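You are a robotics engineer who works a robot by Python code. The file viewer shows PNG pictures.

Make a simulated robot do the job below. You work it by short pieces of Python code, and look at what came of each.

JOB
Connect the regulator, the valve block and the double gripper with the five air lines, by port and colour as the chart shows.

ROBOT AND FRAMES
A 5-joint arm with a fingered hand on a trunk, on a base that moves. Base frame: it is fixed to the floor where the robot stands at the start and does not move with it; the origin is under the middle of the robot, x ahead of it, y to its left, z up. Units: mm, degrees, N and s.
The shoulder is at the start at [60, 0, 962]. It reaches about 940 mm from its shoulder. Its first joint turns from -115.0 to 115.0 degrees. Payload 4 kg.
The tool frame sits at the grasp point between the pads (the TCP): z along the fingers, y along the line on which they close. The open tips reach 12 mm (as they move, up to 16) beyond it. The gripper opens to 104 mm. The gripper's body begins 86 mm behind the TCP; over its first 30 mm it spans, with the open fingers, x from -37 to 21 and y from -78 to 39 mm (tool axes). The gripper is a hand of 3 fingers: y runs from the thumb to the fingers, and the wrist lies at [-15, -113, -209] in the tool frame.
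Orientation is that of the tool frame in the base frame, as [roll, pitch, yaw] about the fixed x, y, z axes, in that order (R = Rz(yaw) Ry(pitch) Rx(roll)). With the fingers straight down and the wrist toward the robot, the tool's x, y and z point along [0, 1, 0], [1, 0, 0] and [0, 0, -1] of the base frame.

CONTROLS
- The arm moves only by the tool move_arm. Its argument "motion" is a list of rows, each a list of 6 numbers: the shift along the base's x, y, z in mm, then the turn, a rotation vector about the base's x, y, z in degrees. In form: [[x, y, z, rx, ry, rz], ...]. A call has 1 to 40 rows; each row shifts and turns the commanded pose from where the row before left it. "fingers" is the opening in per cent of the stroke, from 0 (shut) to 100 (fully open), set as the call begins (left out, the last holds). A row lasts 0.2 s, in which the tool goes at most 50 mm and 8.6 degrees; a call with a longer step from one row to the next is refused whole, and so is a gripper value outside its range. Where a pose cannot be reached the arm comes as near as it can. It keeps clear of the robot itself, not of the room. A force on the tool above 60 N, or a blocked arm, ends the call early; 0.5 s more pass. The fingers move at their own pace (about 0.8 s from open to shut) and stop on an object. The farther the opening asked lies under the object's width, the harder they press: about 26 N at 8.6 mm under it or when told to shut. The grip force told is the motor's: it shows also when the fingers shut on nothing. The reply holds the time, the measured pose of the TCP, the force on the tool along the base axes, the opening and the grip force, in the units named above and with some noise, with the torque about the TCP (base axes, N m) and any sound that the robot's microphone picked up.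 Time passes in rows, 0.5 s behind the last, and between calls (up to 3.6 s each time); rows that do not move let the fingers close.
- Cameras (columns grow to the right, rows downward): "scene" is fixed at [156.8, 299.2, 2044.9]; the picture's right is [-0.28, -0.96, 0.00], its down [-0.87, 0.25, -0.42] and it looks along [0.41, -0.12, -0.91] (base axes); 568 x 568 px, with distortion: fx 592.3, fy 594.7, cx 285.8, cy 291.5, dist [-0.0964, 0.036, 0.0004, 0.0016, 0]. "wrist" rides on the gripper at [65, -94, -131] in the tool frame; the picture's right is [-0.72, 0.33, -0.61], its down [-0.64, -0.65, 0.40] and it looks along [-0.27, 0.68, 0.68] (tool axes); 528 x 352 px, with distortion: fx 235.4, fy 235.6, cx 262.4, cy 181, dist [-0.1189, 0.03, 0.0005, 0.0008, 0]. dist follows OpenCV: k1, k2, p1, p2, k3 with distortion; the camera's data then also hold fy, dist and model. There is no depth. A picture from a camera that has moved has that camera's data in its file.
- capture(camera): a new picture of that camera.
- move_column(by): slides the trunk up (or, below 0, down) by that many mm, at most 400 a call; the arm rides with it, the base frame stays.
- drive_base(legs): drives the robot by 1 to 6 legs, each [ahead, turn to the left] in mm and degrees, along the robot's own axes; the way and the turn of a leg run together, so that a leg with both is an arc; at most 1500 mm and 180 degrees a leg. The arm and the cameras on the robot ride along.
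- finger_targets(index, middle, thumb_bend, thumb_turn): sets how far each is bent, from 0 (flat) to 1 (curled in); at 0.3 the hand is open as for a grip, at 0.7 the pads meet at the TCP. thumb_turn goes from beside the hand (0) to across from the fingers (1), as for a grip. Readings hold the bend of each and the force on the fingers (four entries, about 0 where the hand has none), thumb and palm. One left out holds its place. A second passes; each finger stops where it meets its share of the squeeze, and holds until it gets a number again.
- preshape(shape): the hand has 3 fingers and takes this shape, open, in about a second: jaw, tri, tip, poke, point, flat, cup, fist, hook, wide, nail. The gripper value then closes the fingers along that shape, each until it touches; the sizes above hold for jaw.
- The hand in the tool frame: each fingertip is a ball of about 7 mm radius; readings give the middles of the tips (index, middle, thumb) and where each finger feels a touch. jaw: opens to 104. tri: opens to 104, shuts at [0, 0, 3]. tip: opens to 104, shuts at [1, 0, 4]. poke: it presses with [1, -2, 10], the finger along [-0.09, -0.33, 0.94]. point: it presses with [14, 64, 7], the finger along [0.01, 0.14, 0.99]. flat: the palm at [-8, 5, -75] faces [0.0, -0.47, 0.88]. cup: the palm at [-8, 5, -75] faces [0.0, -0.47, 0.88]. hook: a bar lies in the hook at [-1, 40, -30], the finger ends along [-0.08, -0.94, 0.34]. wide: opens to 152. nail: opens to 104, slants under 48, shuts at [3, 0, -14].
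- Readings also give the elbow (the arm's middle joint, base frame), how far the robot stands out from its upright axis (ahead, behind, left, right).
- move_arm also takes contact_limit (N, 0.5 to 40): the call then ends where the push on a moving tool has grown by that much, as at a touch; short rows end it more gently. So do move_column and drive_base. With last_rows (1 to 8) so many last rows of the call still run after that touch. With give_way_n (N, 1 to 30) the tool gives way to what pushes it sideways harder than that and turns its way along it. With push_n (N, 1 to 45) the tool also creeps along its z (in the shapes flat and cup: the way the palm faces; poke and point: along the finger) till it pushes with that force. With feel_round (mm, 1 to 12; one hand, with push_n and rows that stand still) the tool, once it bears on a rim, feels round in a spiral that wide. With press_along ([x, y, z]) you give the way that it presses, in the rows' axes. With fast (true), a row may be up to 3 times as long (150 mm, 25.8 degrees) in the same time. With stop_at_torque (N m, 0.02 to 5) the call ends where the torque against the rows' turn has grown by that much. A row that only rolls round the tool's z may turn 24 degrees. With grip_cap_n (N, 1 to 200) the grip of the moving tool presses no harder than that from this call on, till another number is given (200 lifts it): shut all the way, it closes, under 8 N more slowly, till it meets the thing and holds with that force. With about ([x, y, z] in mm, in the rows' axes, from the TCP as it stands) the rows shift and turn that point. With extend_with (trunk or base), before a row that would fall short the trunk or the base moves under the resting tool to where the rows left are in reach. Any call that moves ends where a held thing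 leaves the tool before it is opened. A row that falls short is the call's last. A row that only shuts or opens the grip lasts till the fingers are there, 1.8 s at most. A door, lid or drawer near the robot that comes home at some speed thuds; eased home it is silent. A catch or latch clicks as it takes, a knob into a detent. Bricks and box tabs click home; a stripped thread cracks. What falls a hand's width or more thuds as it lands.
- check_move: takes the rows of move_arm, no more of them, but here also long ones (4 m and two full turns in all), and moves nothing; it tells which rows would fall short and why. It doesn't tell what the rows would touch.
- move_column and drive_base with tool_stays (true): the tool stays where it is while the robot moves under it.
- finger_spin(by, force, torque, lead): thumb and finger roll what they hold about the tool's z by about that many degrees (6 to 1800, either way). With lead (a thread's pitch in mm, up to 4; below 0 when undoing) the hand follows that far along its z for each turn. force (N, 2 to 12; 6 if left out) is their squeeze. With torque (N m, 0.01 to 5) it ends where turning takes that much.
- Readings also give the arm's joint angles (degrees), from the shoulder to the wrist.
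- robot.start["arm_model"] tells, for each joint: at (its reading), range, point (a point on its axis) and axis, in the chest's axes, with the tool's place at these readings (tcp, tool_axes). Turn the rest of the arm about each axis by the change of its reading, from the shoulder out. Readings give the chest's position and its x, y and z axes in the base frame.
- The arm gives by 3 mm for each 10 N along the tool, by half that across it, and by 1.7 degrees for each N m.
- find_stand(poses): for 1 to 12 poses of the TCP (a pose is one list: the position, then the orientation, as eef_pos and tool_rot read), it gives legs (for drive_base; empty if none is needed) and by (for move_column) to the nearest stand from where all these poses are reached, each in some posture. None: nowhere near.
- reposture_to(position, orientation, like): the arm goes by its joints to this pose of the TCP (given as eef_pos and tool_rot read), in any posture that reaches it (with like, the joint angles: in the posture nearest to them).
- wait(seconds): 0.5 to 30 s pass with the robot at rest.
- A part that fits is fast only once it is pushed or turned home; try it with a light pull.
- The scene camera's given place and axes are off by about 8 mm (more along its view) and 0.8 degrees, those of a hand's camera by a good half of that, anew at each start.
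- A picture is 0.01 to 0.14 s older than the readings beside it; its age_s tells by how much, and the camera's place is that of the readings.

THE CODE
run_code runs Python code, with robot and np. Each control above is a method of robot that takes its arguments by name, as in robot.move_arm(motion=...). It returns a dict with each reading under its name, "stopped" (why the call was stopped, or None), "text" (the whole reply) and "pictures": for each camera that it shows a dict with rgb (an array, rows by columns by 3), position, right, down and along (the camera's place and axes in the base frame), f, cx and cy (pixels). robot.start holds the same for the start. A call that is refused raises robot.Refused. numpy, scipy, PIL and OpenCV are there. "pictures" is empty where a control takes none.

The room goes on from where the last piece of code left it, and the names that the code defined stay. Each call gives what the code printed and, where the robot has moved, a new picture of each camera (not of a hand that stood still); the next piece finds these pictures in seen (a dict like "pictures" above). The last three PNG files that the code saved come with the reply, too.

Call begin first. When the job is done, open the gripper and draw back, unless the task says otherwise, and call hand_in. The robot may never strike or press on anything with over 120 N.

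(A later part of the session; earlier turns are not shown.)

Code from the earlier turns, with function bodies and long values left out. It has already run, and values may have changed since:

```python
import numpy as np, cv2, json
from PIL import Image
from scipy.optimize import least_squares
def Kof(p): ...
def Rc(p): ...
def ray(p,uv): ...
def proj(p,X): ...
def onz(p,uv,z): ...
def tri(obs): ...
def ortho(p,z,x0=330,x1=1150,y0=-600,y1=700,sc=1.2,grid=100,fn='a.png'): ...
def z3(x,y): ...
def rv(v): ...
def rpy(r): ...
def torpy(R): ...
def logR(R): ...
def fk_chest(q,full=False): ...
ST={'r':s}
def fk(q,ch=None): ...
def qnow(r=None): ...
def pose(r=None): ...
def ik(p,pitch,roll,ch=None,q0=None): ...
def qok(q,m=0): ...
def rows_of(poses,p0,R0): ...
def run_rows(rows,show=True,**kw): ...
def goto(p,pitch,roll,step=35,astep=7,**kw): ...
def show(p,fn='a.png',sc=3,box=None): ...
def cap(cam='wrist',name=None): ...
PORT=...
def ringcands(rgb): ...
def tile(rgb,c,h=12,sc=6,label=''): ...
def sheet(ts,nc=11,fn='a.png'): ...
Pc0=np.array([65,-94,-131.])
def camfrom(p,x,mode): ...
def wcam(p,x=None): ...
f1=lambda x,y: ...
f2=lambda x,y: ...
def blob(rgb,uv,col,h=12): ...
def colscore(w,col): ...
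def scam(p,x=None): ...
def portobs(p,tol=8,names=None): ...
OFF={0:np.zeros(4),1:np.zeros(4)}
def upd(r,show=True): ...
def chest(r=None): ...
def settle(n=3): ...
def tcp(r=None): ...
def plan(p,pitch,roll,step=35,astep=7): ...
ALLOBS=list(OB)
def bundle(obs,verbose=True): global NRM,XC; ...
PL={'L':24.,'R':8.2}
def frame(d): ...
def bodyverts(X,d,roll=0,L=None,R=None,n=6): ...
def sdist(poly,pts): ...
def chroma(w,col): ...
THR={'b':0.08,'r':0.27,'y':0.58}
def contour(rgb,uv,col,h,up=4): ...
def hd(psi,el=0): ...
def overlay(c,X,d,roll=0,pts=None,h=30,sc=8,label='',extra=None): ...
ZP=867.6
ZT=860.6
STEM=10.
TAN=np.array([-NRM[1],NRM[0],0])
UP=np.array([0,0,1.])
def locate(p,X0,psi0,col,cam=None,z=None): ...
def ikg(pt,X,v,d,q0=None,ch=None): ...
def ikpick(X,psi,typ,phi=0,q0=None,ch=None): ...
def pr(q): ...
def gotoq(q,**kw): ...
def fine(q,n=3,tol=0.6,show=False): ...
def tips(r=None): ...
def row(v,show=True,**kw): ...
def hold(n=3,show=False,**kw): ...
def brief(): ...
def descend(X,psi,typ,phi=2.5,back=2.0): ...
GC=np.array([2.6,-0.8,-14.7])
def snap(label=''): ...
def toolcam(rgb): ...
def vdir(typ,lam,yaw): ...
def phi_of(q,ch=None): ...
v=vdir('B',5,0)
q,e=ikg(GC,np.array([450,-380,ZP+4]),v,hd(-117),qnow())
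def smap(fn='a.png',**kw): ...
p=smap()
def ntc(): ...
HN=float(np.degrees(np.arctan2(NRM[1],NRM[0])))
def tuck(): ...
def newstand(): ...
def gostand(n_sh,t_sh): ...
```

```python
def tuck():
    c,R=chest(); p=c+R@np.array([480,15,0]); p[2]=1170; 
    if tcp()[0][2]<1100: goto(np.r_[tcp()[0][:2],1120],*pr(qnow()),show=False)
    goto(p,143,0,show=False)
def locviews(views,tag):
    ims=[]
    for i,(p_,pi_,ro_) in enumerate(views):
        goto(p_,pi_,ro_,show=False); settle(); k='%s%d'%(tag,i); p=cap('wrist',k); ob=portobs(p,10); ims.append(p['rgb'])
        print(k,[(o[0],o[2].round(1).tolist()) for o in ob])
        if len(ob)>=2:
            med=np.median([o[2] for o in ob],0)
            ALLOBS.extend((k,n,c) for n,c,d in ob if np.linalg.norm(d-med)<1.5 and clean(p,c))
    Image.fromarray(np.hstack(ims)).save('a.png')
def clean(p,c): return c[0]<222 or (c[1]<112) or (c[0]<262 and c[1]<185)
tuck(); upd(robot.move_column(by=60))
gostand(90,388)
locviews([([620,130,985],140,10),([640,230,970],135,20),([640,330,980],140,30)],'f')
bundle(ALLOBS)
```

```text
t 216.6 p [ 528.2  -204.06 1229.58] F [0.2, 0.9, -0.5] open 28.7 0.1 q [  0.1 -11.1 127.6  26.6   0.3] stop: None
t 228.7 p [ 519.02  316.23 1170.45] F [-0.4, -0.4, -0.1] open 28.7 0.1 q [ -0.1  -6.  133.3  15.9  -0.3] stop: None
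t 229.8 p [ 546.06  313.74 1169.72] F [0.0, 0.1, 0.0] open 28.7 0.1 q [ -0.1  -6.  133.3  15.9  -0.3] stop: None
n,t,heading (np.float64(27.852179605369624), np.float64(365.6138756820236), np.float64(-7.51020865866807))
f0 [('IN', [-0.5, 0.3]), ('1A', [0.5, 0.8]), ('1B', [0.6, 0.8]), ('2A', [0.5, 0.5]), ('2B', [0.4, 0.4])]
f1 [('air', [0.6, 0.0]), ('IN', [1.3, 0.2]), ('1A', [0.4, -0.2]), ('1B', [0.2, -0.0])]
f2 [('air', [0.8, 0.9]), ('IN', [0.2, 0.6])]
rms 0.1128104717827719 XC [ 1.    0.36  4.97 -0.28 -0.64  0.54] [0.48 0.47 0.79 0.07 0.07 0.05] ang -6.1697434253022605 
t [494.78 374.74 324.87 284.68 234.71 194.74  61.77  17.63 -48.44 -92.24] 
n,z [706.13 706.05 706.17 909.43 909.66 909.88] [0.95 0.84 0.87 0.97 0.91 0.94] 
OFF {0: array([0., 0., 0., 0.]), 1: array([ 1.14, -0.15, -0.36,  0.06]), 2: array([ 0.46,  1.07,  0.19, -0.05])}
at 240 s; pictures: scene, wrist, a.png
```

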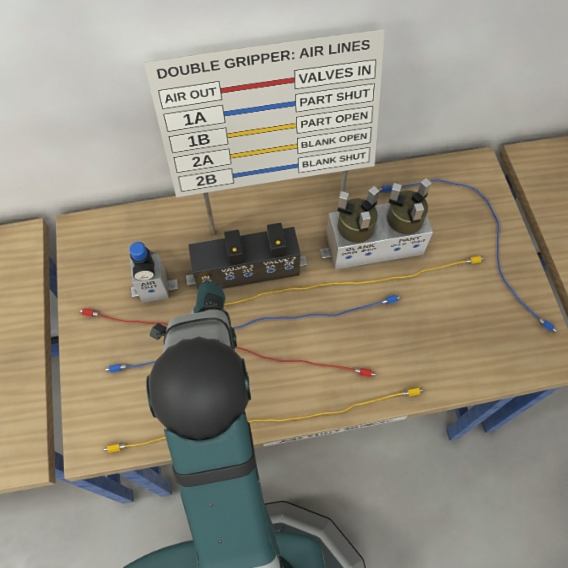

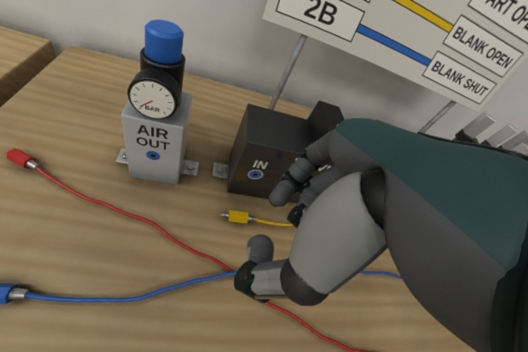

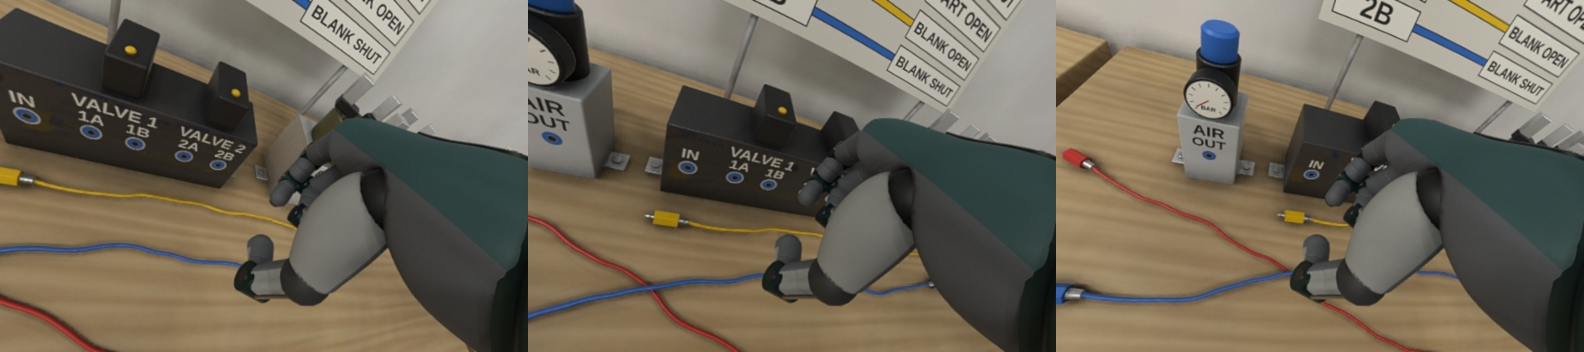

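```python
PK={}
def pinch(): p,R=tcp(); return p+R@GC
def hover(X0,psi0,col,typ,h=40,phi=0,dpsi=0):
    X0=np.array([X0[0],X0[1],ZP]); q,e,lam=ikpick(X0+[0,0,h+40],psi0+dpsi,typ,phi); assert e<0.5,(q,e)
    if np.linalg.norm((pinch()-X0)[:2])>60: gotoq(q,show=False)
    q,e,lam=ikpick(X0+[0,0,h],psi0+dpsi,typ,phi,q0=q); gotoq(q,step=20,fingers=27,show=False); settle(); p=cap()
    X,psi,t=locate(p,X0,psi0,col); q,e,lam=ikpick(X,psi+dpsi,typ,phi,q0=q); print('plug',X,'psi %.1f lam %.1f'%(psi,lam),q,e)
    PK.update(X=X,psi=psi,col=col,typ=typ,phi=phi,dpsi=dpsi,t=[t]); return X,psi,lam
def lower(back=2.0):
    X,psi,typ,phi,dpsi=[PK[k] for k in('X','psi','typ','phi','dpsi')]
    G=X-back*hd(psi); q,e,lam=ikpick(G+[0,0,20],psi+dpsi,typ,phi,q0=qnow()); assert e<0.5
    gotoq(q,step=10,show=False); fine(q,2,1.0)
    q,e,lam=ikpick(G+[0,0,5],psi+dpsi,typ,phi,q0=qnow()); gotoq(q,step=8,show=False); fine(q,4,0.7); PK['G']=G
    for i in range(3):
        r=hold(5,push_n=3,press_along=[0,0,-1])
        if r['mean force'][2]>1.8: break
    brief(); print('pinch-G',pinch()-G,r['stopped']); PK['t'].append(crop())
def crop(label=''):
    p=cap(); t=np.array(Image.fromarray(p['rgb']).crop((205,155,325,275)).resize((480,480),Image.BICUBIC)); cv2.putText(t,label,(2,14),0,0.5,(0,255,0),1); return t
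hover((623.7,532),83,'b','A'); lower(); sheet(PK['t'],2)
```

```text
plug [627.29 544.64 867.6 ] psi 77.8 lam 25.6 [-25.17  56.01 116.24 -36.18  38.54] 3.4219964043037904e-13
fine err [ 1.06 -0.56 -0.14] [ 0.1   0.17 -0.24] F [0.2  0.55 0.25]
fine err [-0.44 -0.18 -0.39] [-0.13 -0.37  0.25] F [0.05 0.25 0.25]
open 27.9 grip 0.0 ff [0.0, 2.7, 0.0, 0.0, 0.0, 0.0] tips [  2.2  20.4 -13.8   2.7 -21.5 -15.8] touch [None, [-13.3, 4.9, -24.1], None] F [-0.18  0.76  2.66]
pinch-G [-0.23 -1.03  4.02] None
at 252 s; pictures: scene, wrist, a.png
```

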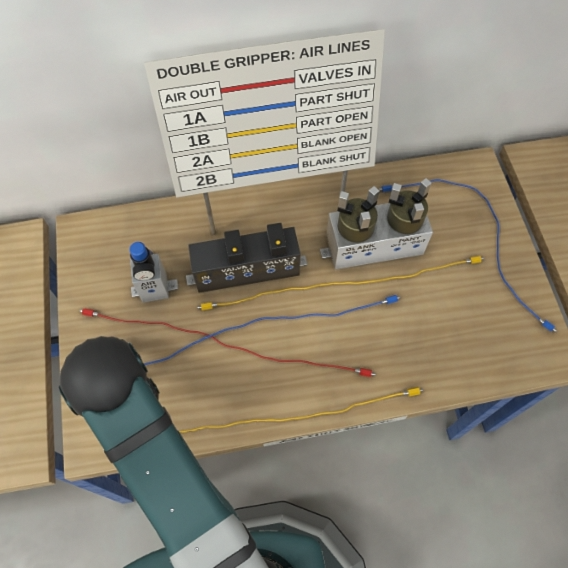

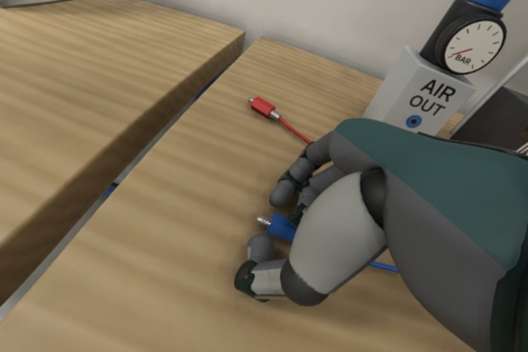

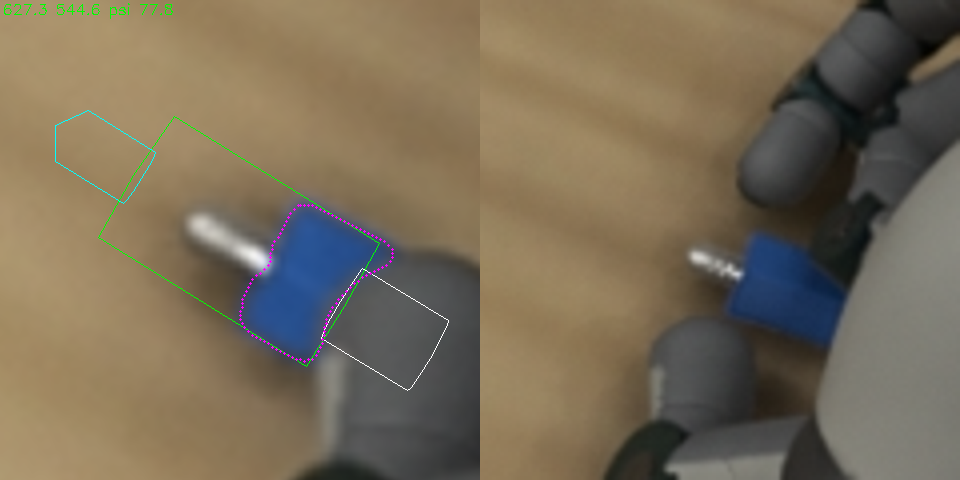

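```python
def hover(X0,psi0,col,typ,h=40,phi=0,dpsi=0):
    X0=np.array([X0[0],X0[1],ZP]); q,e,lam=ikpick(X0+[0,0,h+40],psi0+dpsi,typ,phi); assert e<0.5,(q,e)
    if np.linalg.norm((pinch()-X0)[:2])>60: gotoq(q,show=False)
    sh=hd(psi0)*(-35 if typ=='A' else 15)
    q,e,lam=ikpick(X0+[0,0,h],psi0+dpsi,typ,phi,q0=q); goto(fk(q)[0]+sh,*pr(q),step=20,fingers=27,show=False); settle(); p=cap()
    X,psi,t=locate(p,X0,psi0,col); q,e,lam=ikpick(X,psi+dpsi,typ,phi,q0=q); print('plug',X,'psi %.1f lam %.1f'%(psi,lam),q,e)
    PK.update(X=X,psi=psi,col=col,typ=typ,phi=phi,dpsi=dpsi,t=[t]); return X,psi,lam
run_rows([[0,0,8,0,0,0]]*4,show=False)
hover((623.7,532),83,'b','A'); sheet(PK['t'],1)
```

```text
plug [624.43 529.19 867.6 ] psi 82.6 lam 19.3 [-23.86  54.5  116.39 -31.98  30.2 ] 3.750206087870663e-13
at 255 s; pictures: scene, wrist, a.png
```

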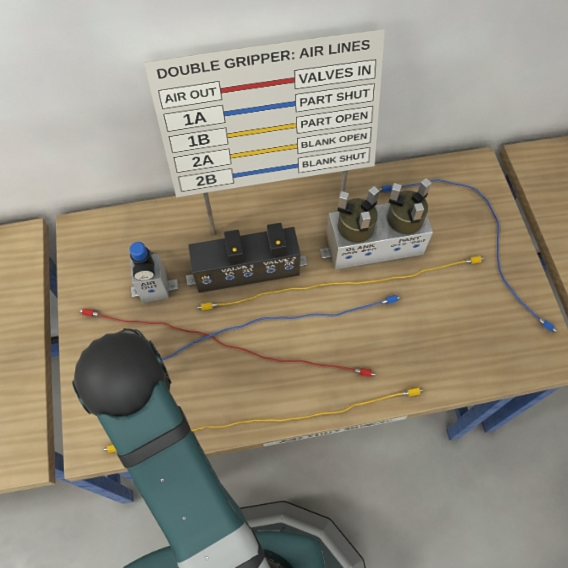

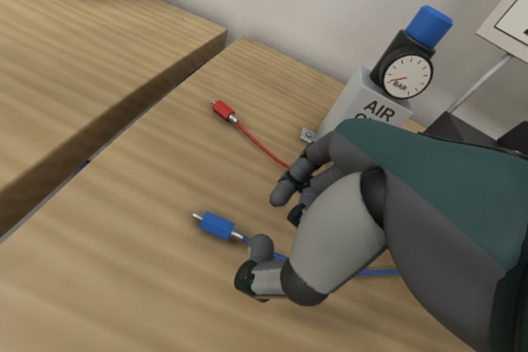

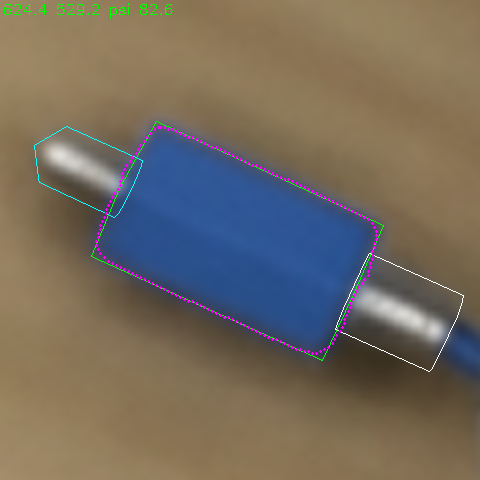

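```python
def grab(capn=20):
    r=hold(8,push_n=3,press_along=[0,0,-1],fingers=0,grip_cap_n=5); brief()
    r=hold(3,push_n=3,press_along=[0,0,-1]); 
    p,R=tcp(); PK['Xt']=R.T@(PK['X']-p); PK['vt']=R.T@hd(PK['psi']); PK['t'].append(crop('closed'))
    if not(8<r['opening']<17 and r['gripper_force']>3.5): brief(); print('BAD GRIP'); return False
    r=run_rows([[0,0,8,0,0,0]]*3,show=False)
    if r['stopped']: return False
    for g in (11,capn):
        r=hold(4,fingers=0,grip_cap_n=g)
    brief(); print('in hand (from bench)',PK['Xt'],PK['vt']); PK['t'].append(crop('lifted')); return r['opening']>5
lower(2.5)
if ST['r']['finger forces'][1]<0.7 and (pinch()-PK['G'])[2]<2.2: grab()
sheet(PK['t'][1:],3)
```

```text
fine err [-0.06  0.57 -0.09] [ 0.07 -0.4   0.14] F [ 0.6   0.1  -0.25]
fine err [ 0.27 -0.23  0.01] [-0.26  0.23  0.19] F [ 0.5 -0.6  0. ]
open 28.0 grip 0.1 ff [1.4, 0.0, 0.0, 0.1, 1.6, 0.0] tips [  2.2  20.4 -13.8   2.7 -21.5 -15.8] touch [[-3.8, 16.2, -7.7], None, [-2.0, -24.0, -6.9]] F [ 0.43 -0.54  2.42]
pinch-G [ 0.16 -0.24  0.34] None
open 9.8 grip 4.9 ff [8.1, 0.0, 0.0, 0.0, 7.2, 0.1] tips [  3.4  11.2 -12.4   2.7 -15.7 -14.8] touch [[1.2, 8.4, -11.5], None, [2.3, -9.1, -12.8]] F [-0.59  0.14  2.95]
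open 9.0 grip 8.9 ff [9.1, 0.1, 0.0, 0.0, 8.1, 0.0] tips [  2.7  10.6 -12.9   1.8 -13.8 -14.7] touch [[3.0, 6.9, -13.1], None, [2.1, -9.0, -13.4]] F [-0.01 -0.06  0.19]
in hand (from bench) [  6.12  -1.04 -13.83] [0.95 0.   0.32]
at 277 s; pictures: scene, wrist, a.png
```

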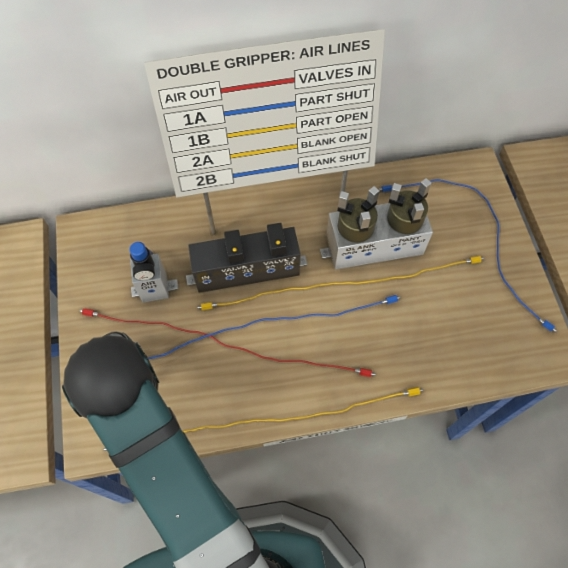

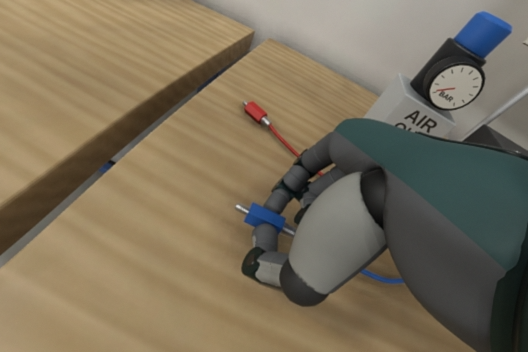

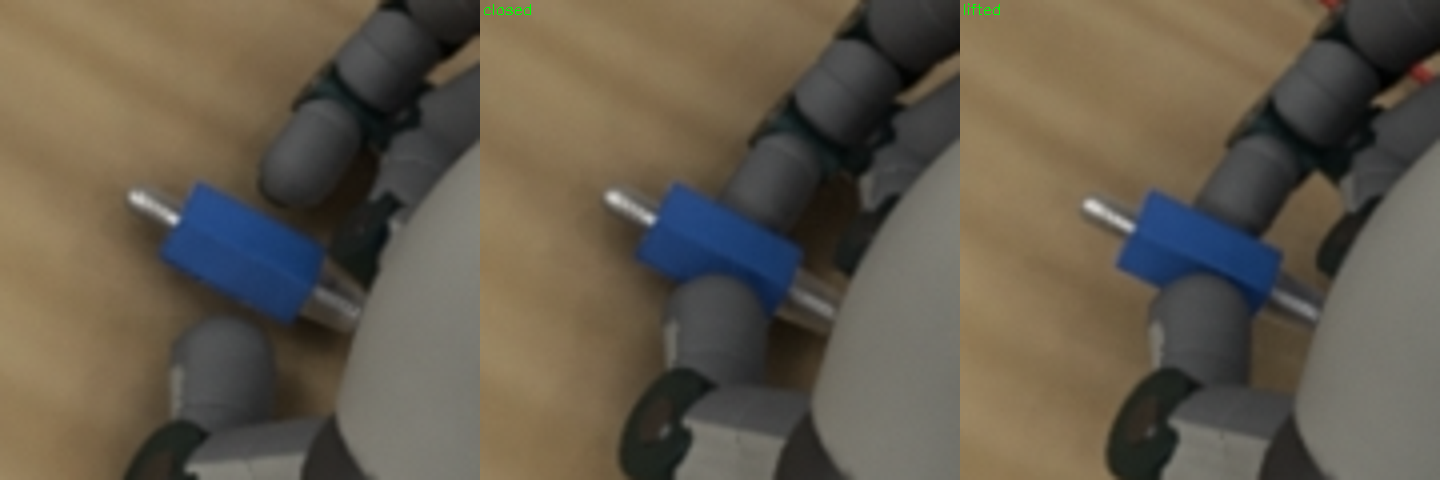

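```python
ts=[]
hold(5); brief(); ts.append(crop('wait'))
hold(5,fingers=0,grip_cap_n=16); brief(); ts.append(crop('16'))
hold(5,fingers=0,grip_cap_n=22); brief(); ts.append(crop('22'))
sheet(ts,3)
```

```text
open 8.9 grip 8.9 ff [9.0, 0.1, 0.0, 0.1, 8.2, 0.0] tips [  2.7  10.6 -12.9   1.8 -13.8 -14.7] touch [[3.0, 6.7, -12.8], None, [1.9, -9.2, -13.4]] F [ 0.06 -0.03 -0.01]
open 8.9 grip 7.4 ff [8.1, 0.0, 0.0, 0.0, 7.2, 0.0] tips [  2.7  10.6 -12.9   2.5 -14.  -14.5] touch [[3.4, 5.8, -13.8], None, [2.2, -9.4, -13.4]] F [-0.09  0.07 -0.02]
open 9.5 grip 9.6 ff [9.5, 0.1, 0.0, 0.1, 8.9, 0.0] tips [  3.9  11.1 -13.4   2.5 -14.  -14.5] touch [[2.3, 5.8, -13.7], None, [2.5, -8.5, -12.4]] F [-0.07 -0.12 -0.43]
at 280 s; pictures: scene, wrist, a.png
```

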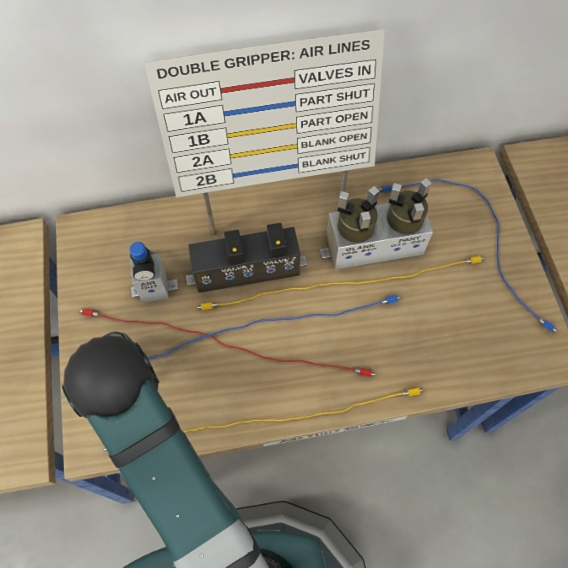

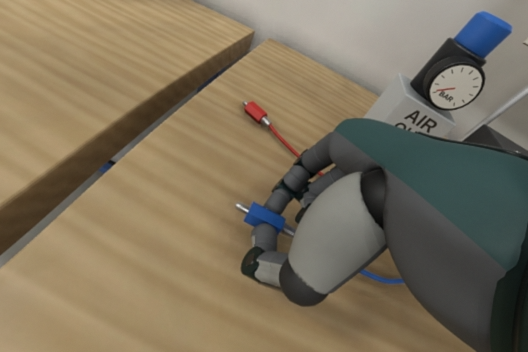

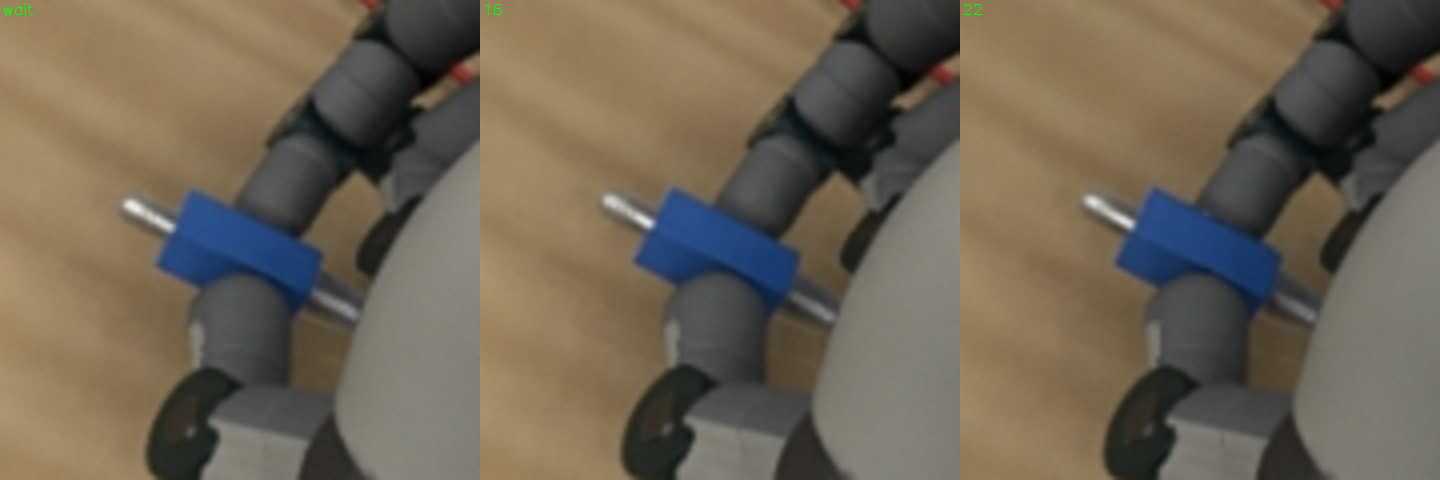

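```python
def edgepts(c,X,d,roll,occ,rng=2.6):
    V=proj(c,bodyverts(X,d,roll)); h=V[cv2.convexHull(V.astype(np.float32),returnPoints=False)[:,0]]; cen=h.mean(0); out=[]
    img=c['rgb'].astype(np.float32); s_=np.linspace(-rng,rng,27)
    ends=[proj(c,X+d*sg*(PL['L']/2+1.5))[0] for sg in(1,-1)]; k=c['f']/np.linalg.norm(X-c['position'])
    for a,b in zip(h,np.roll(h,-1,0)):
        L=np.linalg.norm(b-a)
        if L<3.5: continue
        e=(b-a)/L; n=np.array([e[1],-e[0]]); n*=np.sign((a-cen)@n)
        for t in np.arange(1.5,L-1.4,0.8):
            u=a+e*t
            if any(np.linalg.norm(u-o)<r_ for o,r_ in occ): continue
            if np.linalg.norm(u-ends[0])<4.3*k or np.linalg.norm(u-ends[1])<5.5*k: continue
            P=(u+np.outer(s_,n)).astype(np.float32); pr_=cv2.remap(img,P[None,:,0],P[None,:,1],cv2.INTER_LINEAR)[0]
            ci,co=pr_[:3].mean(0),pr_[-3:].mean(0); dd=co-ci
            if np.linalg.norm(dd)<18 or chroma(ci,c['col'])<THR[c['col']]*0.9: continue
            f=np.clip((pr_-ci)@dd/(dd@dd),0,1); out.append(u+n*(rng-f.mean()*2*rng*27/26+rng/26))
    return np.array(out)
def inhand(n=2,label=''):
    typ,col=PK['typ'],PK['col']; rgb=np.mean([cap()['rgb'] for i in range(n)],0).round().astype(np.uint8); c=toolcam(rgb); c['col']=col
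    X0=PK['Xt'];v0=PK['vt']; l0=np.degrees(np.arctan2(v0[2],abs(v0[0])))
    occ=[(proj(c,[2.4,-14,-14.7])[0],14.0),(proj(c,[2.4,-22,-16])[0],14.0)]
    pri=lambda x:np.r_[(x[1]+1.6)/0.6,(x[2]-X0[2])/3,(x[0]-X0[0])/4,x[4]/2.5,(x[3]-l0)/8]
    best=None
    for ro in (10,30,50):
        x=np.r_[X0[0],-1.6,X0[2],l0,0,ro]
        for it,rng in enumerate((4,3,2.6,2.6)):
            E=edgepts(c,x[:3],vdir(typ,x[3],x[4]),x[5],occ,rng)
            r=least_squares(lambda x:np.r_[sdist(proj(c,bodyverts(x[:3],vdir(typ,x[3],x[4]),x[5])),E)/0.6,pri(x),(x[5]-ro)/15],x,loss='soft_l1'); x=r.x
        if best is None or r.cost/len(E)<best[0]: best=(r.cost/len(E),x,E)
    _,x,E=best; PK['Xt']=x[:3].copy(); PK['vt']=vdir(typ,x[3],x[4]); PK['roll']=x[5]
    print('inhand',x,'n',len(E),'cost %.2f'%best[0],'tip',PK['Xt']+PK['vt']*(PL['L']/2+STEM))
    return overlay(c,x[:3],PK['vt'],x[5],E,30,8,label)
t=inhand(); sheet([t],1)
TIPL=PL['L']/2+STEM
def ikport(name,gap,dt=0,dz=0,q0=None):
    return ikg(PK['Xt']+PK['vt']*TIPL,PORT[name]-NRM*gap+TAN*dt+UP*dz,PK['vt'],NRM,q0)
for gap in (60,5,-10):
    q,e=ikport('1A',gap); p,R=fk(q); print(gap,q,e,'phi',phi_of(q))
for nm,pt in dict(cam=Pc0,wrist=[-15,-113,-209],thenar=[24,-30,-60],pip=[6,40,-39]).items():
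    w=p+R@np.array(pt,float)-PORT['1A']; print(nm,w@NRM,w@TAN,w[2])
```

```text
inhand [  5.22  -1.67 -11.85  19.26   0.31  51.91] n 62 cost 0.04 tip [25.89 -1.55 -4.62]
60 [  5.9   46.92 108.54   8.94  94.05] 3.268730282248808e-13 phi 36.50759328331562
5 [ 5.19 52.09 96.11 16.23 94.79] 2.1036172565498936e-11 phi 36.705333509332156
-10 [ 5.02 53.68 92.44 18.32 94.96] 1.0995019868078884e-11 phi 36.752743711844445
cam 4.741468913031519 -5.053462553161614 161.22901528983652
wrist -96.608357190715 -18.546644721195655 210.12953463997655
thenar -10.202622209167728 -8.19893681309099 58.34663559696014
pip -19.89152229250525 -48.912410712366515 -4.211906159343357
at 280 s; pictures: a.png
```

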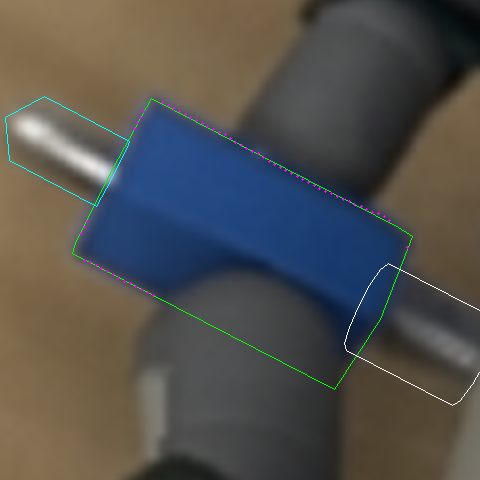

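```python
def tip(): p,R=tcp(); return p+R@(PK['Xt']+PK['vt']*TIPL)
def rel(name):
    w=tip()-PORT[name]; d=tcp()[1]@PK['vt']; return np.array([w@NRM,w@TAN,w[2],np.degrees(d@TAN),np.degrees(d[2])])
q,e=ikport('1A',50); pi_,ro_=pr(q); pi0,ro0=pr(qnow())
goto([620,470,1000],pi0+5,ro0+10,step=20)
goto([630,290,1010],(pi0+pi_)/2+5,ro_-15,step=20)
gotoq(q,step=15); settle(); brief(); print(rel('1A'))
t=inhand(); p=cap('wrist','h0'); print([(o[0],o[2]) for o in portobs(p)]); sheet([t],1)
```

```text
t 281.7 p [619.21 471.11 999.48] F [-0.1, -0.2, 0.3] open 9.6 9.7 q [-17.1  28.3 126.  -10.1  39.8] stop: None
t 284.5 p [ 628.54  288.43 1010.93] F [0.3, 0.2, -0.5] open 9.3 9.9 q [  4.1  27.2 121.4   8.4  78.8] stop: None
t 286.8 p [666.27 261.51 897.66] F [-0.2, 0.2, 0.2] open 9.2 9.8 q [  5.7  48.  106.2  10.   94.1] stop: None
open 9.2 grip 10.2 ff [8.9, 0.1, 0.0, 0.0, 8.6, 0.0] tips [  3.1  10.8 -13.4   2.4 -12.5 -14.8] touch [[2.7, 7.4, -14.6], None, [2.0, -7.6, -14.2]] F [ 0.29  0.29 -0.15]
[-48.35  -0.64  -0.55   0.05   0.31]
inhand [  5.35  -1.57 -12.23  19.96  -0.26  50.41] n 62 cost 0.08 tip [25.93 -1.67 -4.75]
[('IN', array([-0.  , -1.79])), ('1A', array([-0.15, -1.18])), ('1B', array([-0.  , -1.18])), ('2A', array([ 0.31, -1.28])), ('2B', array([ 2.95, -6.78]))]
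at 288 s; pictures: scene, wrist, a.png
```

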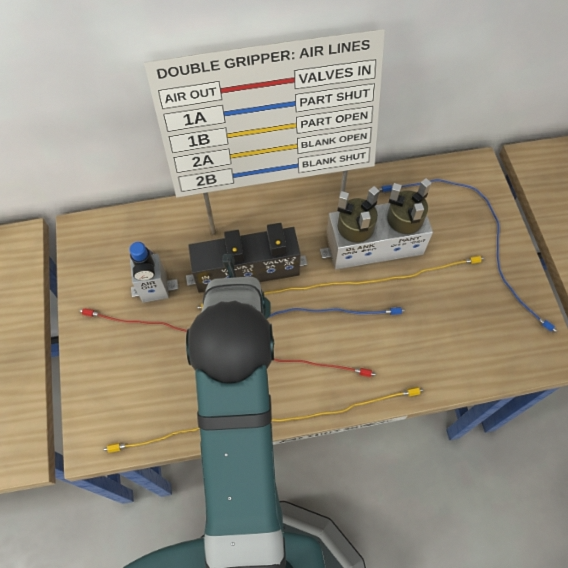

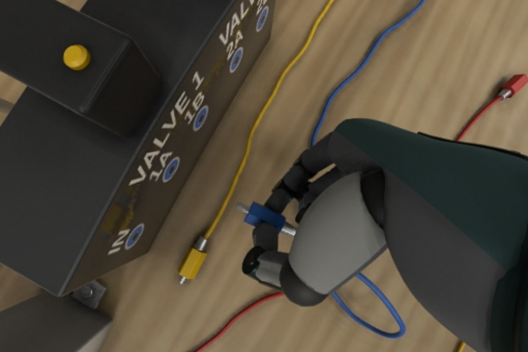

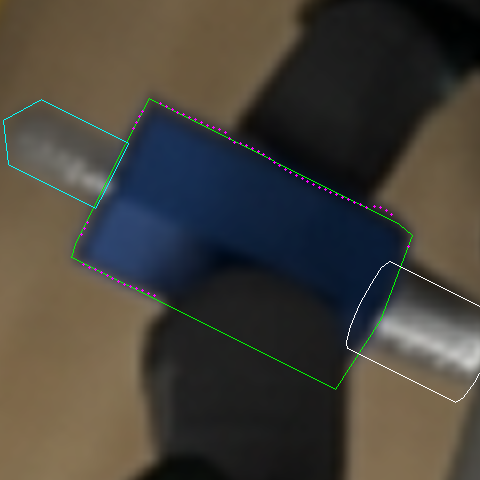

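```python
def portshift(names):
    p=cap(); c=wcam(p); ob=[o for o in portobs(p,5,names) if clean(p,o[1])]
    if not ob: print('no ports seen'); return None
    r=least_squares(lambda x:np.r_[np.concatenate([(proj(c,PORT[n]+x)[0]-u)/0.3 for n,u,_ in ob]),x/[1.5,1.5,0.7]],np.zeros(3),loss='soft_l1')
    print('ports',[o[0] for o in ob],'shift n,t,z',np.array([r.x@NRM,r.x@TAN,r.x[2]])); return r.x
SH=portshift(['IN','1A','1B','2A'])
def ikport(name,gap,dt=0,dz=0,q0=None):
    return ikg(PK['Xt']+PK['vt']*TIPL,PORT[name]+SH-NRM*gap+TAN*dt+UP*dz,PK['vt'],NRM,q0)
def rel(name):
    w=tip()-PORT[name]-SH; d=tcp()[1]@PK['vt']; return np.array([w@NRM,w@TAN,w[2],np.degrees(d@TAN),np.degrees(d[2])])
def Fntz():
    r=ST['r']; F=np.array(r.get('mean force',r['contact_force'])); return np.array([F@NRM,F@TAN,F[2]])
def state(name): print('rel',rel(name),'F',Fntz(),'open %.1f grip %.1f'%(ST['r']['opening'],ST['r']['gripper_force']),'ff',ST['r']['finger forces'],ST['r']['stopped'],[l for l in ST['r']['text'].split('\n') if 'sound' in l or 'click' in l or 'heard' in l])
q,e=ikport('1A',15,q0=qnow()); gotoq(q,step=8,show=False); fine(q,3,0.7); state('1A')
q,e=ikport('1A',4,q0=qnow()); gotoq(q,step=4,show=False); fine(q,4,0.5); state('1A')
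ts=[crop('gap4')]
for i in range(7):
    r=run_rows([list(NRM*1.0)+[0,0,0]]*2,show=False,contact_limit=4); st=r['stopped']; hold(3); state('1A')
    if st or abs(Fntz()[0])>2.5: break
ts.append(crop('touch')); sheet(ts,2)
```

```text
ports ['IN', '1A', '1B', '2A'] shift n,t,z [ 0.43 -0.86  0.09]
fine err [0.39 0.07 0.36] [-0.05 -0.03  0.18] F [ 0.7   0.85 -0.2 ]
rel [-14.44   0.22   0.32   0.18   0.03] F [ 0.21 -0.43 -0.26] open 8.8 grip 9.7 ff [8.8, 0.1, 0.0, 0.0, 8.7, 0.1] None []
fine err [ 0.73  1.77 -0.16] [0.01 0.05 0.19] F [ 0.15 -0.6  -0.2 ]
rel [-3.26  1.92 -0.25  0.19 -0.06] F [ 0.03 -0.26  0.07] open 8.8 grip 10.2 ff [8.8, 0.0, 0.1, 0.1, 8.6, 0.0] None []
rel [-0.28  2.6   0.46  0.19  0.04] F [ 0.16  0.17 -0.11] open 8.8 grip 9.9 ff [8.9, 0.0, 0.1, 0.0, 8.8, 0.0] None []
rel [ 0.96  0.2  -0.34 -0.01 -0.04] F [-1.9  -0.57 -0.54] open 8.4 grip 19.4 ff [11.1, 0.0, 0.0, 0.1, 10.0, 0.0] None []
rel [3.07 1.17 0.57 0.09 0.06] F [-3.68 -0.02 -0.52] open 8.6 grip 22.4 ff [18.3, 0.1, 0.0, 0.1, 18.5, 0.0] None []
at 306 s; pictures: scene, wrist, a.png
```

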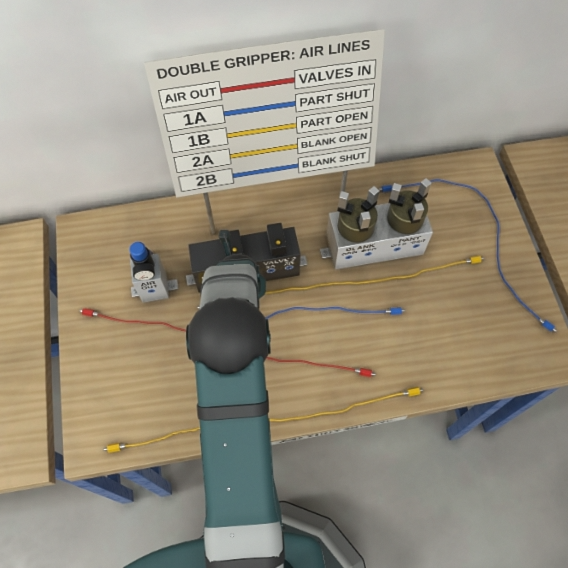

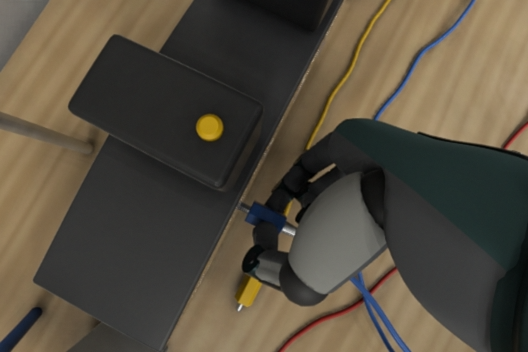

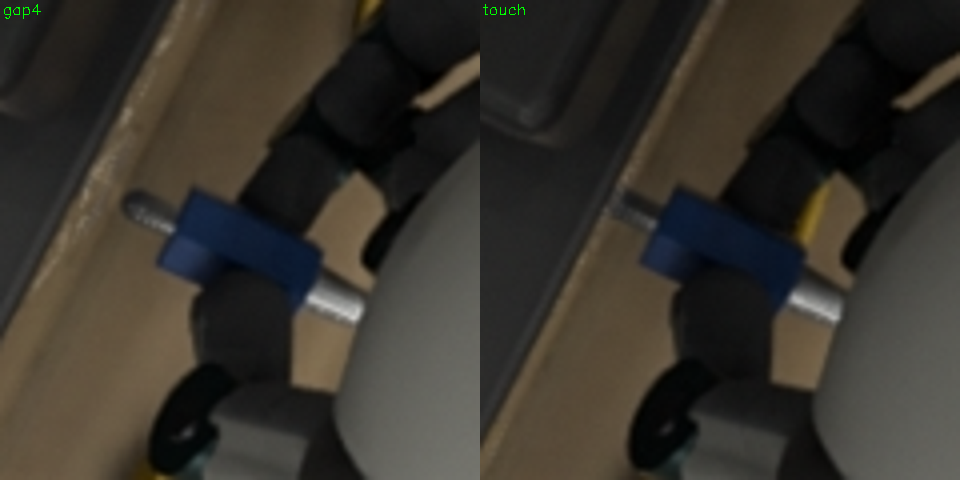

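```python
ts=[]
for i in range(7):
    r=run_rows([list(NRM*0.8)+[0,0,0]]*2,show=False,contact_limit=6); st=r['stopped']; 
    if st: print(r['text'].split('\n')[-1])
    if 'sound' in r['text'] or 'click' in r['text']: print(r['text'])
    hold(3); state('1A'); ts.append(crop(str(i)))
    if abs(Fntz()[0])>11: break
sheet([ts[0],ts[len(ts)//2],ts[-1]],3)
```

```text
rel [ 2.99  2.02  0.02  0.09 -0.02] F [-5.38 -1.02 -1.06] open 8.6 grip 21.9 ff [18.6, 0.1, 0.0, 0.0, 17.6, 0.0] None []
rel [ 5.38  2.5   1.11 -0.   -0.01] F [-7.61 -0.86 -0.81] open 8.6 grip 22.5 ff [18.8, 0.0, 0.1, 0.0, 17.9, 0.0] None []
rel [ 5.77  2.35  0.94 -0.   -0.1 ] F [-9.43 -1.37 -1.29] open 8.6 grip 22.1 ff [19.4, 0.0, 0.1, 0.0, 18.1, 0.0] None []
rel [6.74 2.37 1.07 0.   0.01] F [-10.59  -0.91  -0.75] open 8.6 grip 22.2 ff [19.3, 0.0, 0.0, 0.1, 18.2, 0.0] None []
rel [ 7.31  2.21  0.39 -0.   -0.08] F [-12.12  -1.06  -1.57] open 8.7 grip 21.7 ff [19.4, 0.0, 0.0, 0.0, 18.6, 0.1] None []
at 313 s; pictures: scene, wrist, a.png
```

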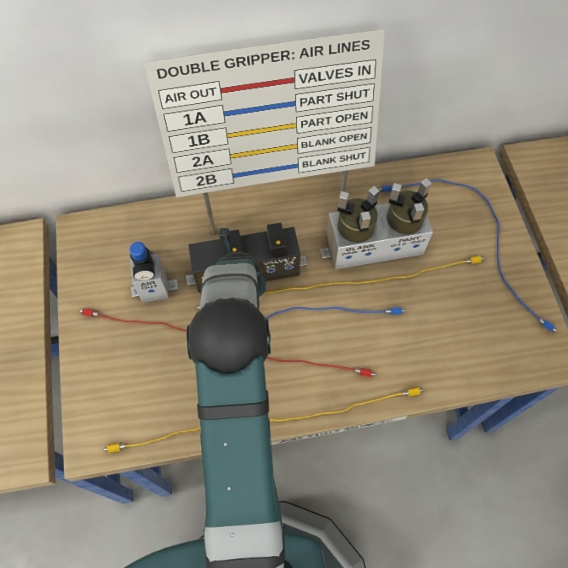

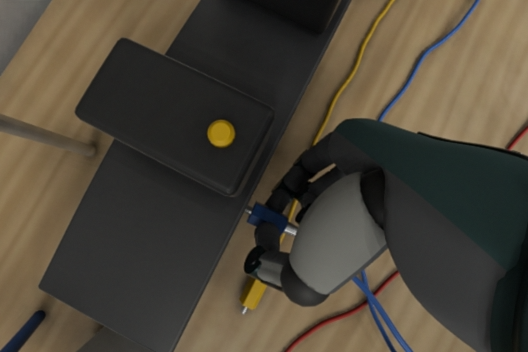

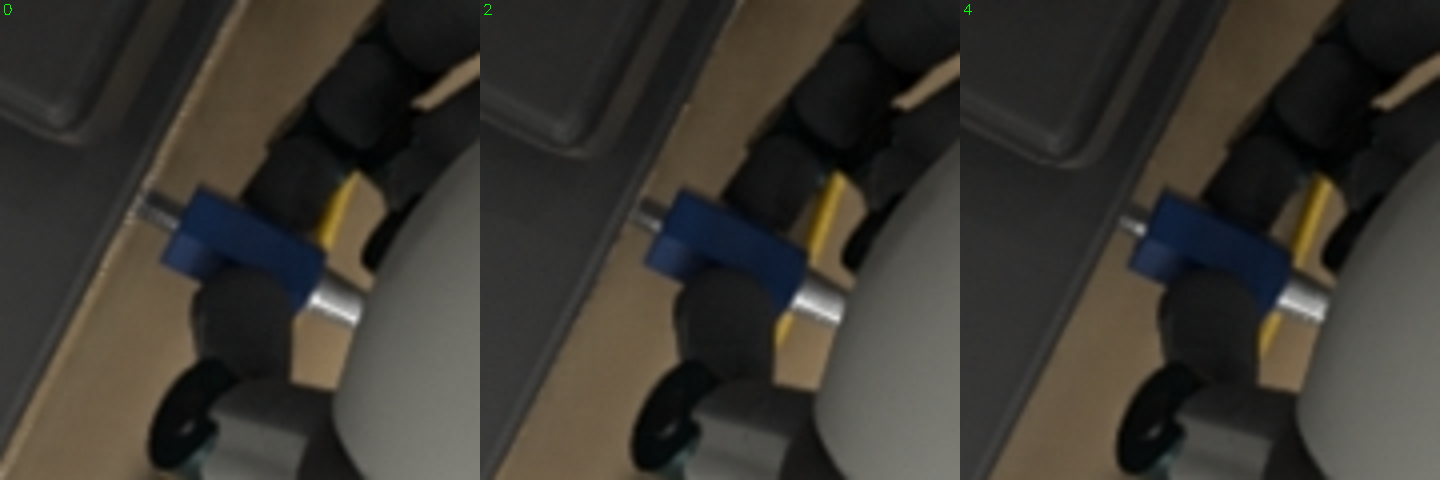

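```python
ts=[]
def snd(r):
    for l in r['text'].split('\n'):
        if any(w in l.lower() for w in('sound','click','heard','thud','crack','snap')): print('SOUND:',l)
for i in range(8):
    r=run_rows([list(NRM*0.8)+[0,0,0]]*2,show=False,contact_limit=6); st=r['stopped']; snd(r)
    if st: print(r['text'].split('\n')[-1])
    snd(hold(3)); state('1A'); ts.append(crop(str(i)))
    if abs(Fntz()[0])>19 or rel('1A')[0]>14.5: break
sheet([ts[0],ts[len(ts)//2],ts[-1]],3)
```

```text
SOUND: heard: snap
rel [10.49  0.47 -1.16  0.   -0.1 ] F [-10.62  -1.17  -1.27] open 8.6 grip 21.7 ff [19.5, 0.0, 0.0, 0.1, 19.3, 0.0] None ['heard: snap']
rel [11.64  0.15 -0.88 -0.   -0.1 ] F [-9.99 -1.28 -1.63] open 8.6 grip 21.6 ff [19.7, 0.1, 0.0, 0.1, 19.1, 0.0] None []
rel [12.1   0.39 -0.74  0.01 -0.08] F [-12.95   0.86  -0.64] open 8.6 grip 22.0 ff [18.0, 0.0, 0.0, 0.0, 19.4, 0.0] None []
rel [11.87  0.34 -1.3  -0.   -0.16] F [-15.23   0.87  -1.  ] open 8.6 grip 21.9 ff [17.9, 0.1, 0.0, 0.0, 19.3, 0.0] None []
rel [12.52  0.5  -1.33 -0.09 -0.25] F [-17.09   1.95  -0.37] open 8.7 grip 21.8 ff [19.4, 0.0, 0.1, 0.0, 21.0, 0.1] None []
rel [13.65  0.33 -0.88 -0.19 -0.23] F [-19.08   2.33  -0.21] open 8.7 grip 22.1 ff [19.3, 0.0, 0.0, 0.0, 21.4, 0.0] None []
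at 322 s; pictures: scene, wrist, a.png
```

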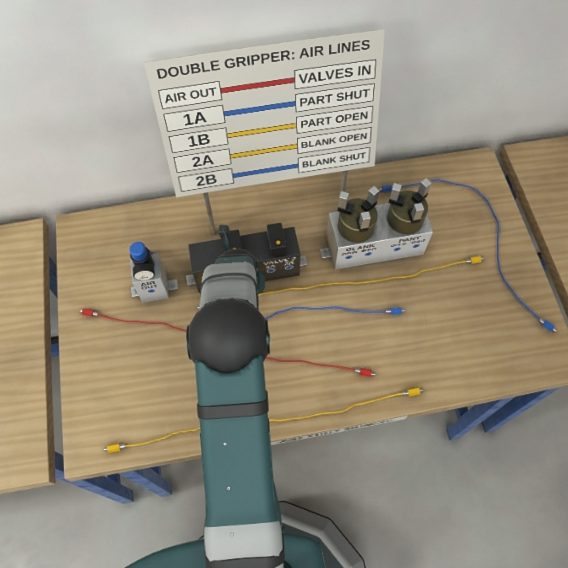

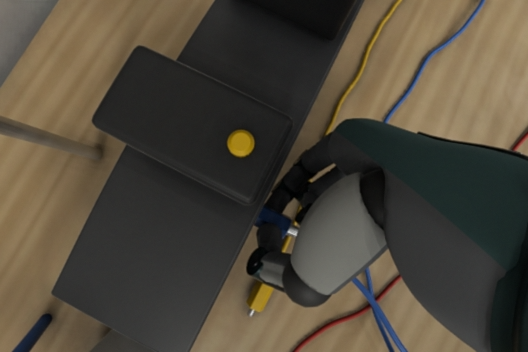

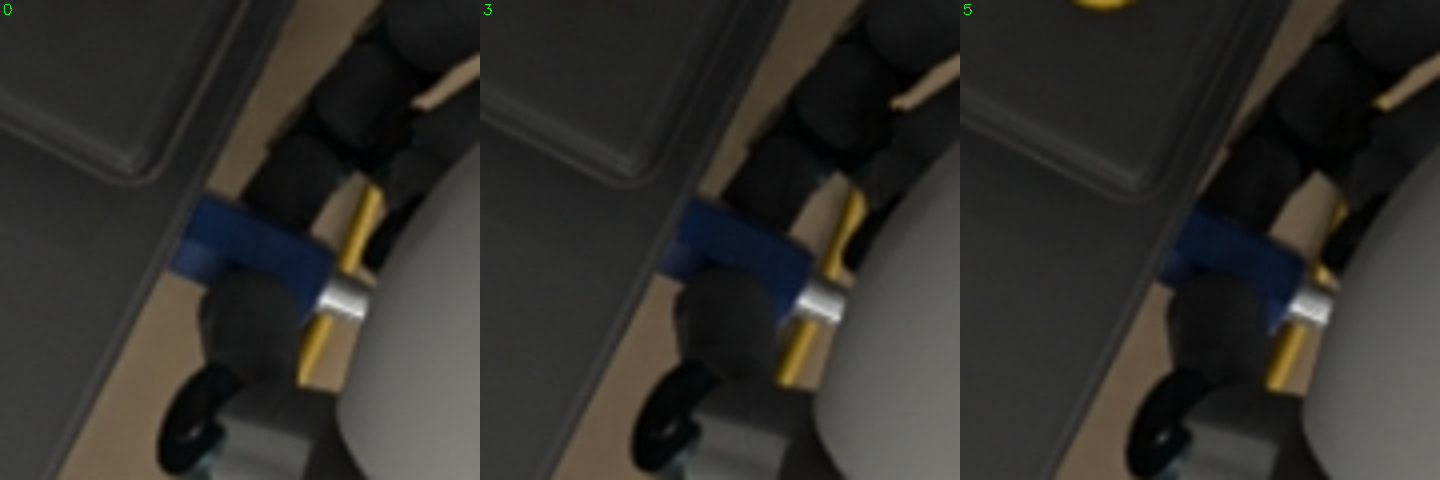

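```python
def toforce(name,target,maxn=12,verbose=False):
    for i in range(maxn):
        F=Fntz(); e=target-F[0]
        if abs(e)<1.0: break
        d=-np.clip(e*0.4,-2.5,2.5); lat=np.clip(F[1:]*0.25,-0.6,0.6)
        snd(run_rows([list(NRM*d/2+TAN*lat[0]/2+UP*lat[1]/2)+[0,0,0]]*2,show=False)); snd(hold(3))
        if verbose: state(name)
        if rel(name)[0]<3: print('came out?'); break
    state(name)
def release(op=24):
    hold(4,fingers=op); brief()
    qa=qnow(); p,R=tcp(); d=-R[:,2]
    goto(p+d*22-NRM*4,*pr(qa),step=6,show=False); goto(p+d*40-NRM*35+UP*25,*pr(qa),step=12,show=False); print('after',Fntz())
toforce('1A',4.0,verbose=True); t1=crop('pull'); toforce('1A',0); 
release(); settle(1); p=cap(); show(p,'a.png',2)
```

```text
rel [14.66  1.84  0.51 -0.1  -0.17] F [-15.5    0.58  -2.25] open 8.5 grip 22.2 ff [19.7, 0.1, 0.0, 0.1, 19.0, 0.0] None []
rel [13.61  1.99 -0.01  0.   -0.19] F [-11.27  -0.6   -1.64] open 8.5 grip 22.5 ff [19.6, 0.0, 0.0, 0.0, 18.7, 0.0] None []
rel [11.77  1.93 -0.38  0.   -0.21] F [-7.34 -1.75 -1.82] open 8.5 grip 22.3 ff [19.9, 0.0, 0.1, 0.0, 17.9, 0.1] None []
rel [11.59  1.2   0.34  0.   -0.04] F [-1.89 -0.68 -0.13] open 8.3 grip 19.0 ff [16.6, 0.1, 0.1, 0.0, 16.4, 0.1] None []
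rel [10.79  2.59 -0.58  0.19 -0.08] F [ 3.25  0.02 -0.48] open 8.3 grip 22.1 ff [18.7, 0.0, 0.0, 0.0, 18.0, 0.0] None []
rel [10.79  2.59 -0.58  0.19 -0.08] F [ 3.25  0.02 -0.48] open 8.3 grip 22.1 ff [18.7, 0.0, 0.0, 0.0, 18.0, 0.0] None []
rel [12.    1.35  0.21 -0.    0.05] F [-0.8   0.16 -0.41] open 8.4 grip 10.4 ff [14.0, 0.0, 0.0, 0.0, 14.0, 0.0] None []
open 25.6 grip 0.0 ff [0.0, 0.0, 0.0, 0.0, 0.0, 0.0] tips [  2.1  20.1 -14.    2.1 -19.2 -14.8] touch None F [0.05 0.17 0.22]
after [ 0.22  0.73 -0.2 ]
at 336 s; pictures: scene, wrist, a.png
```

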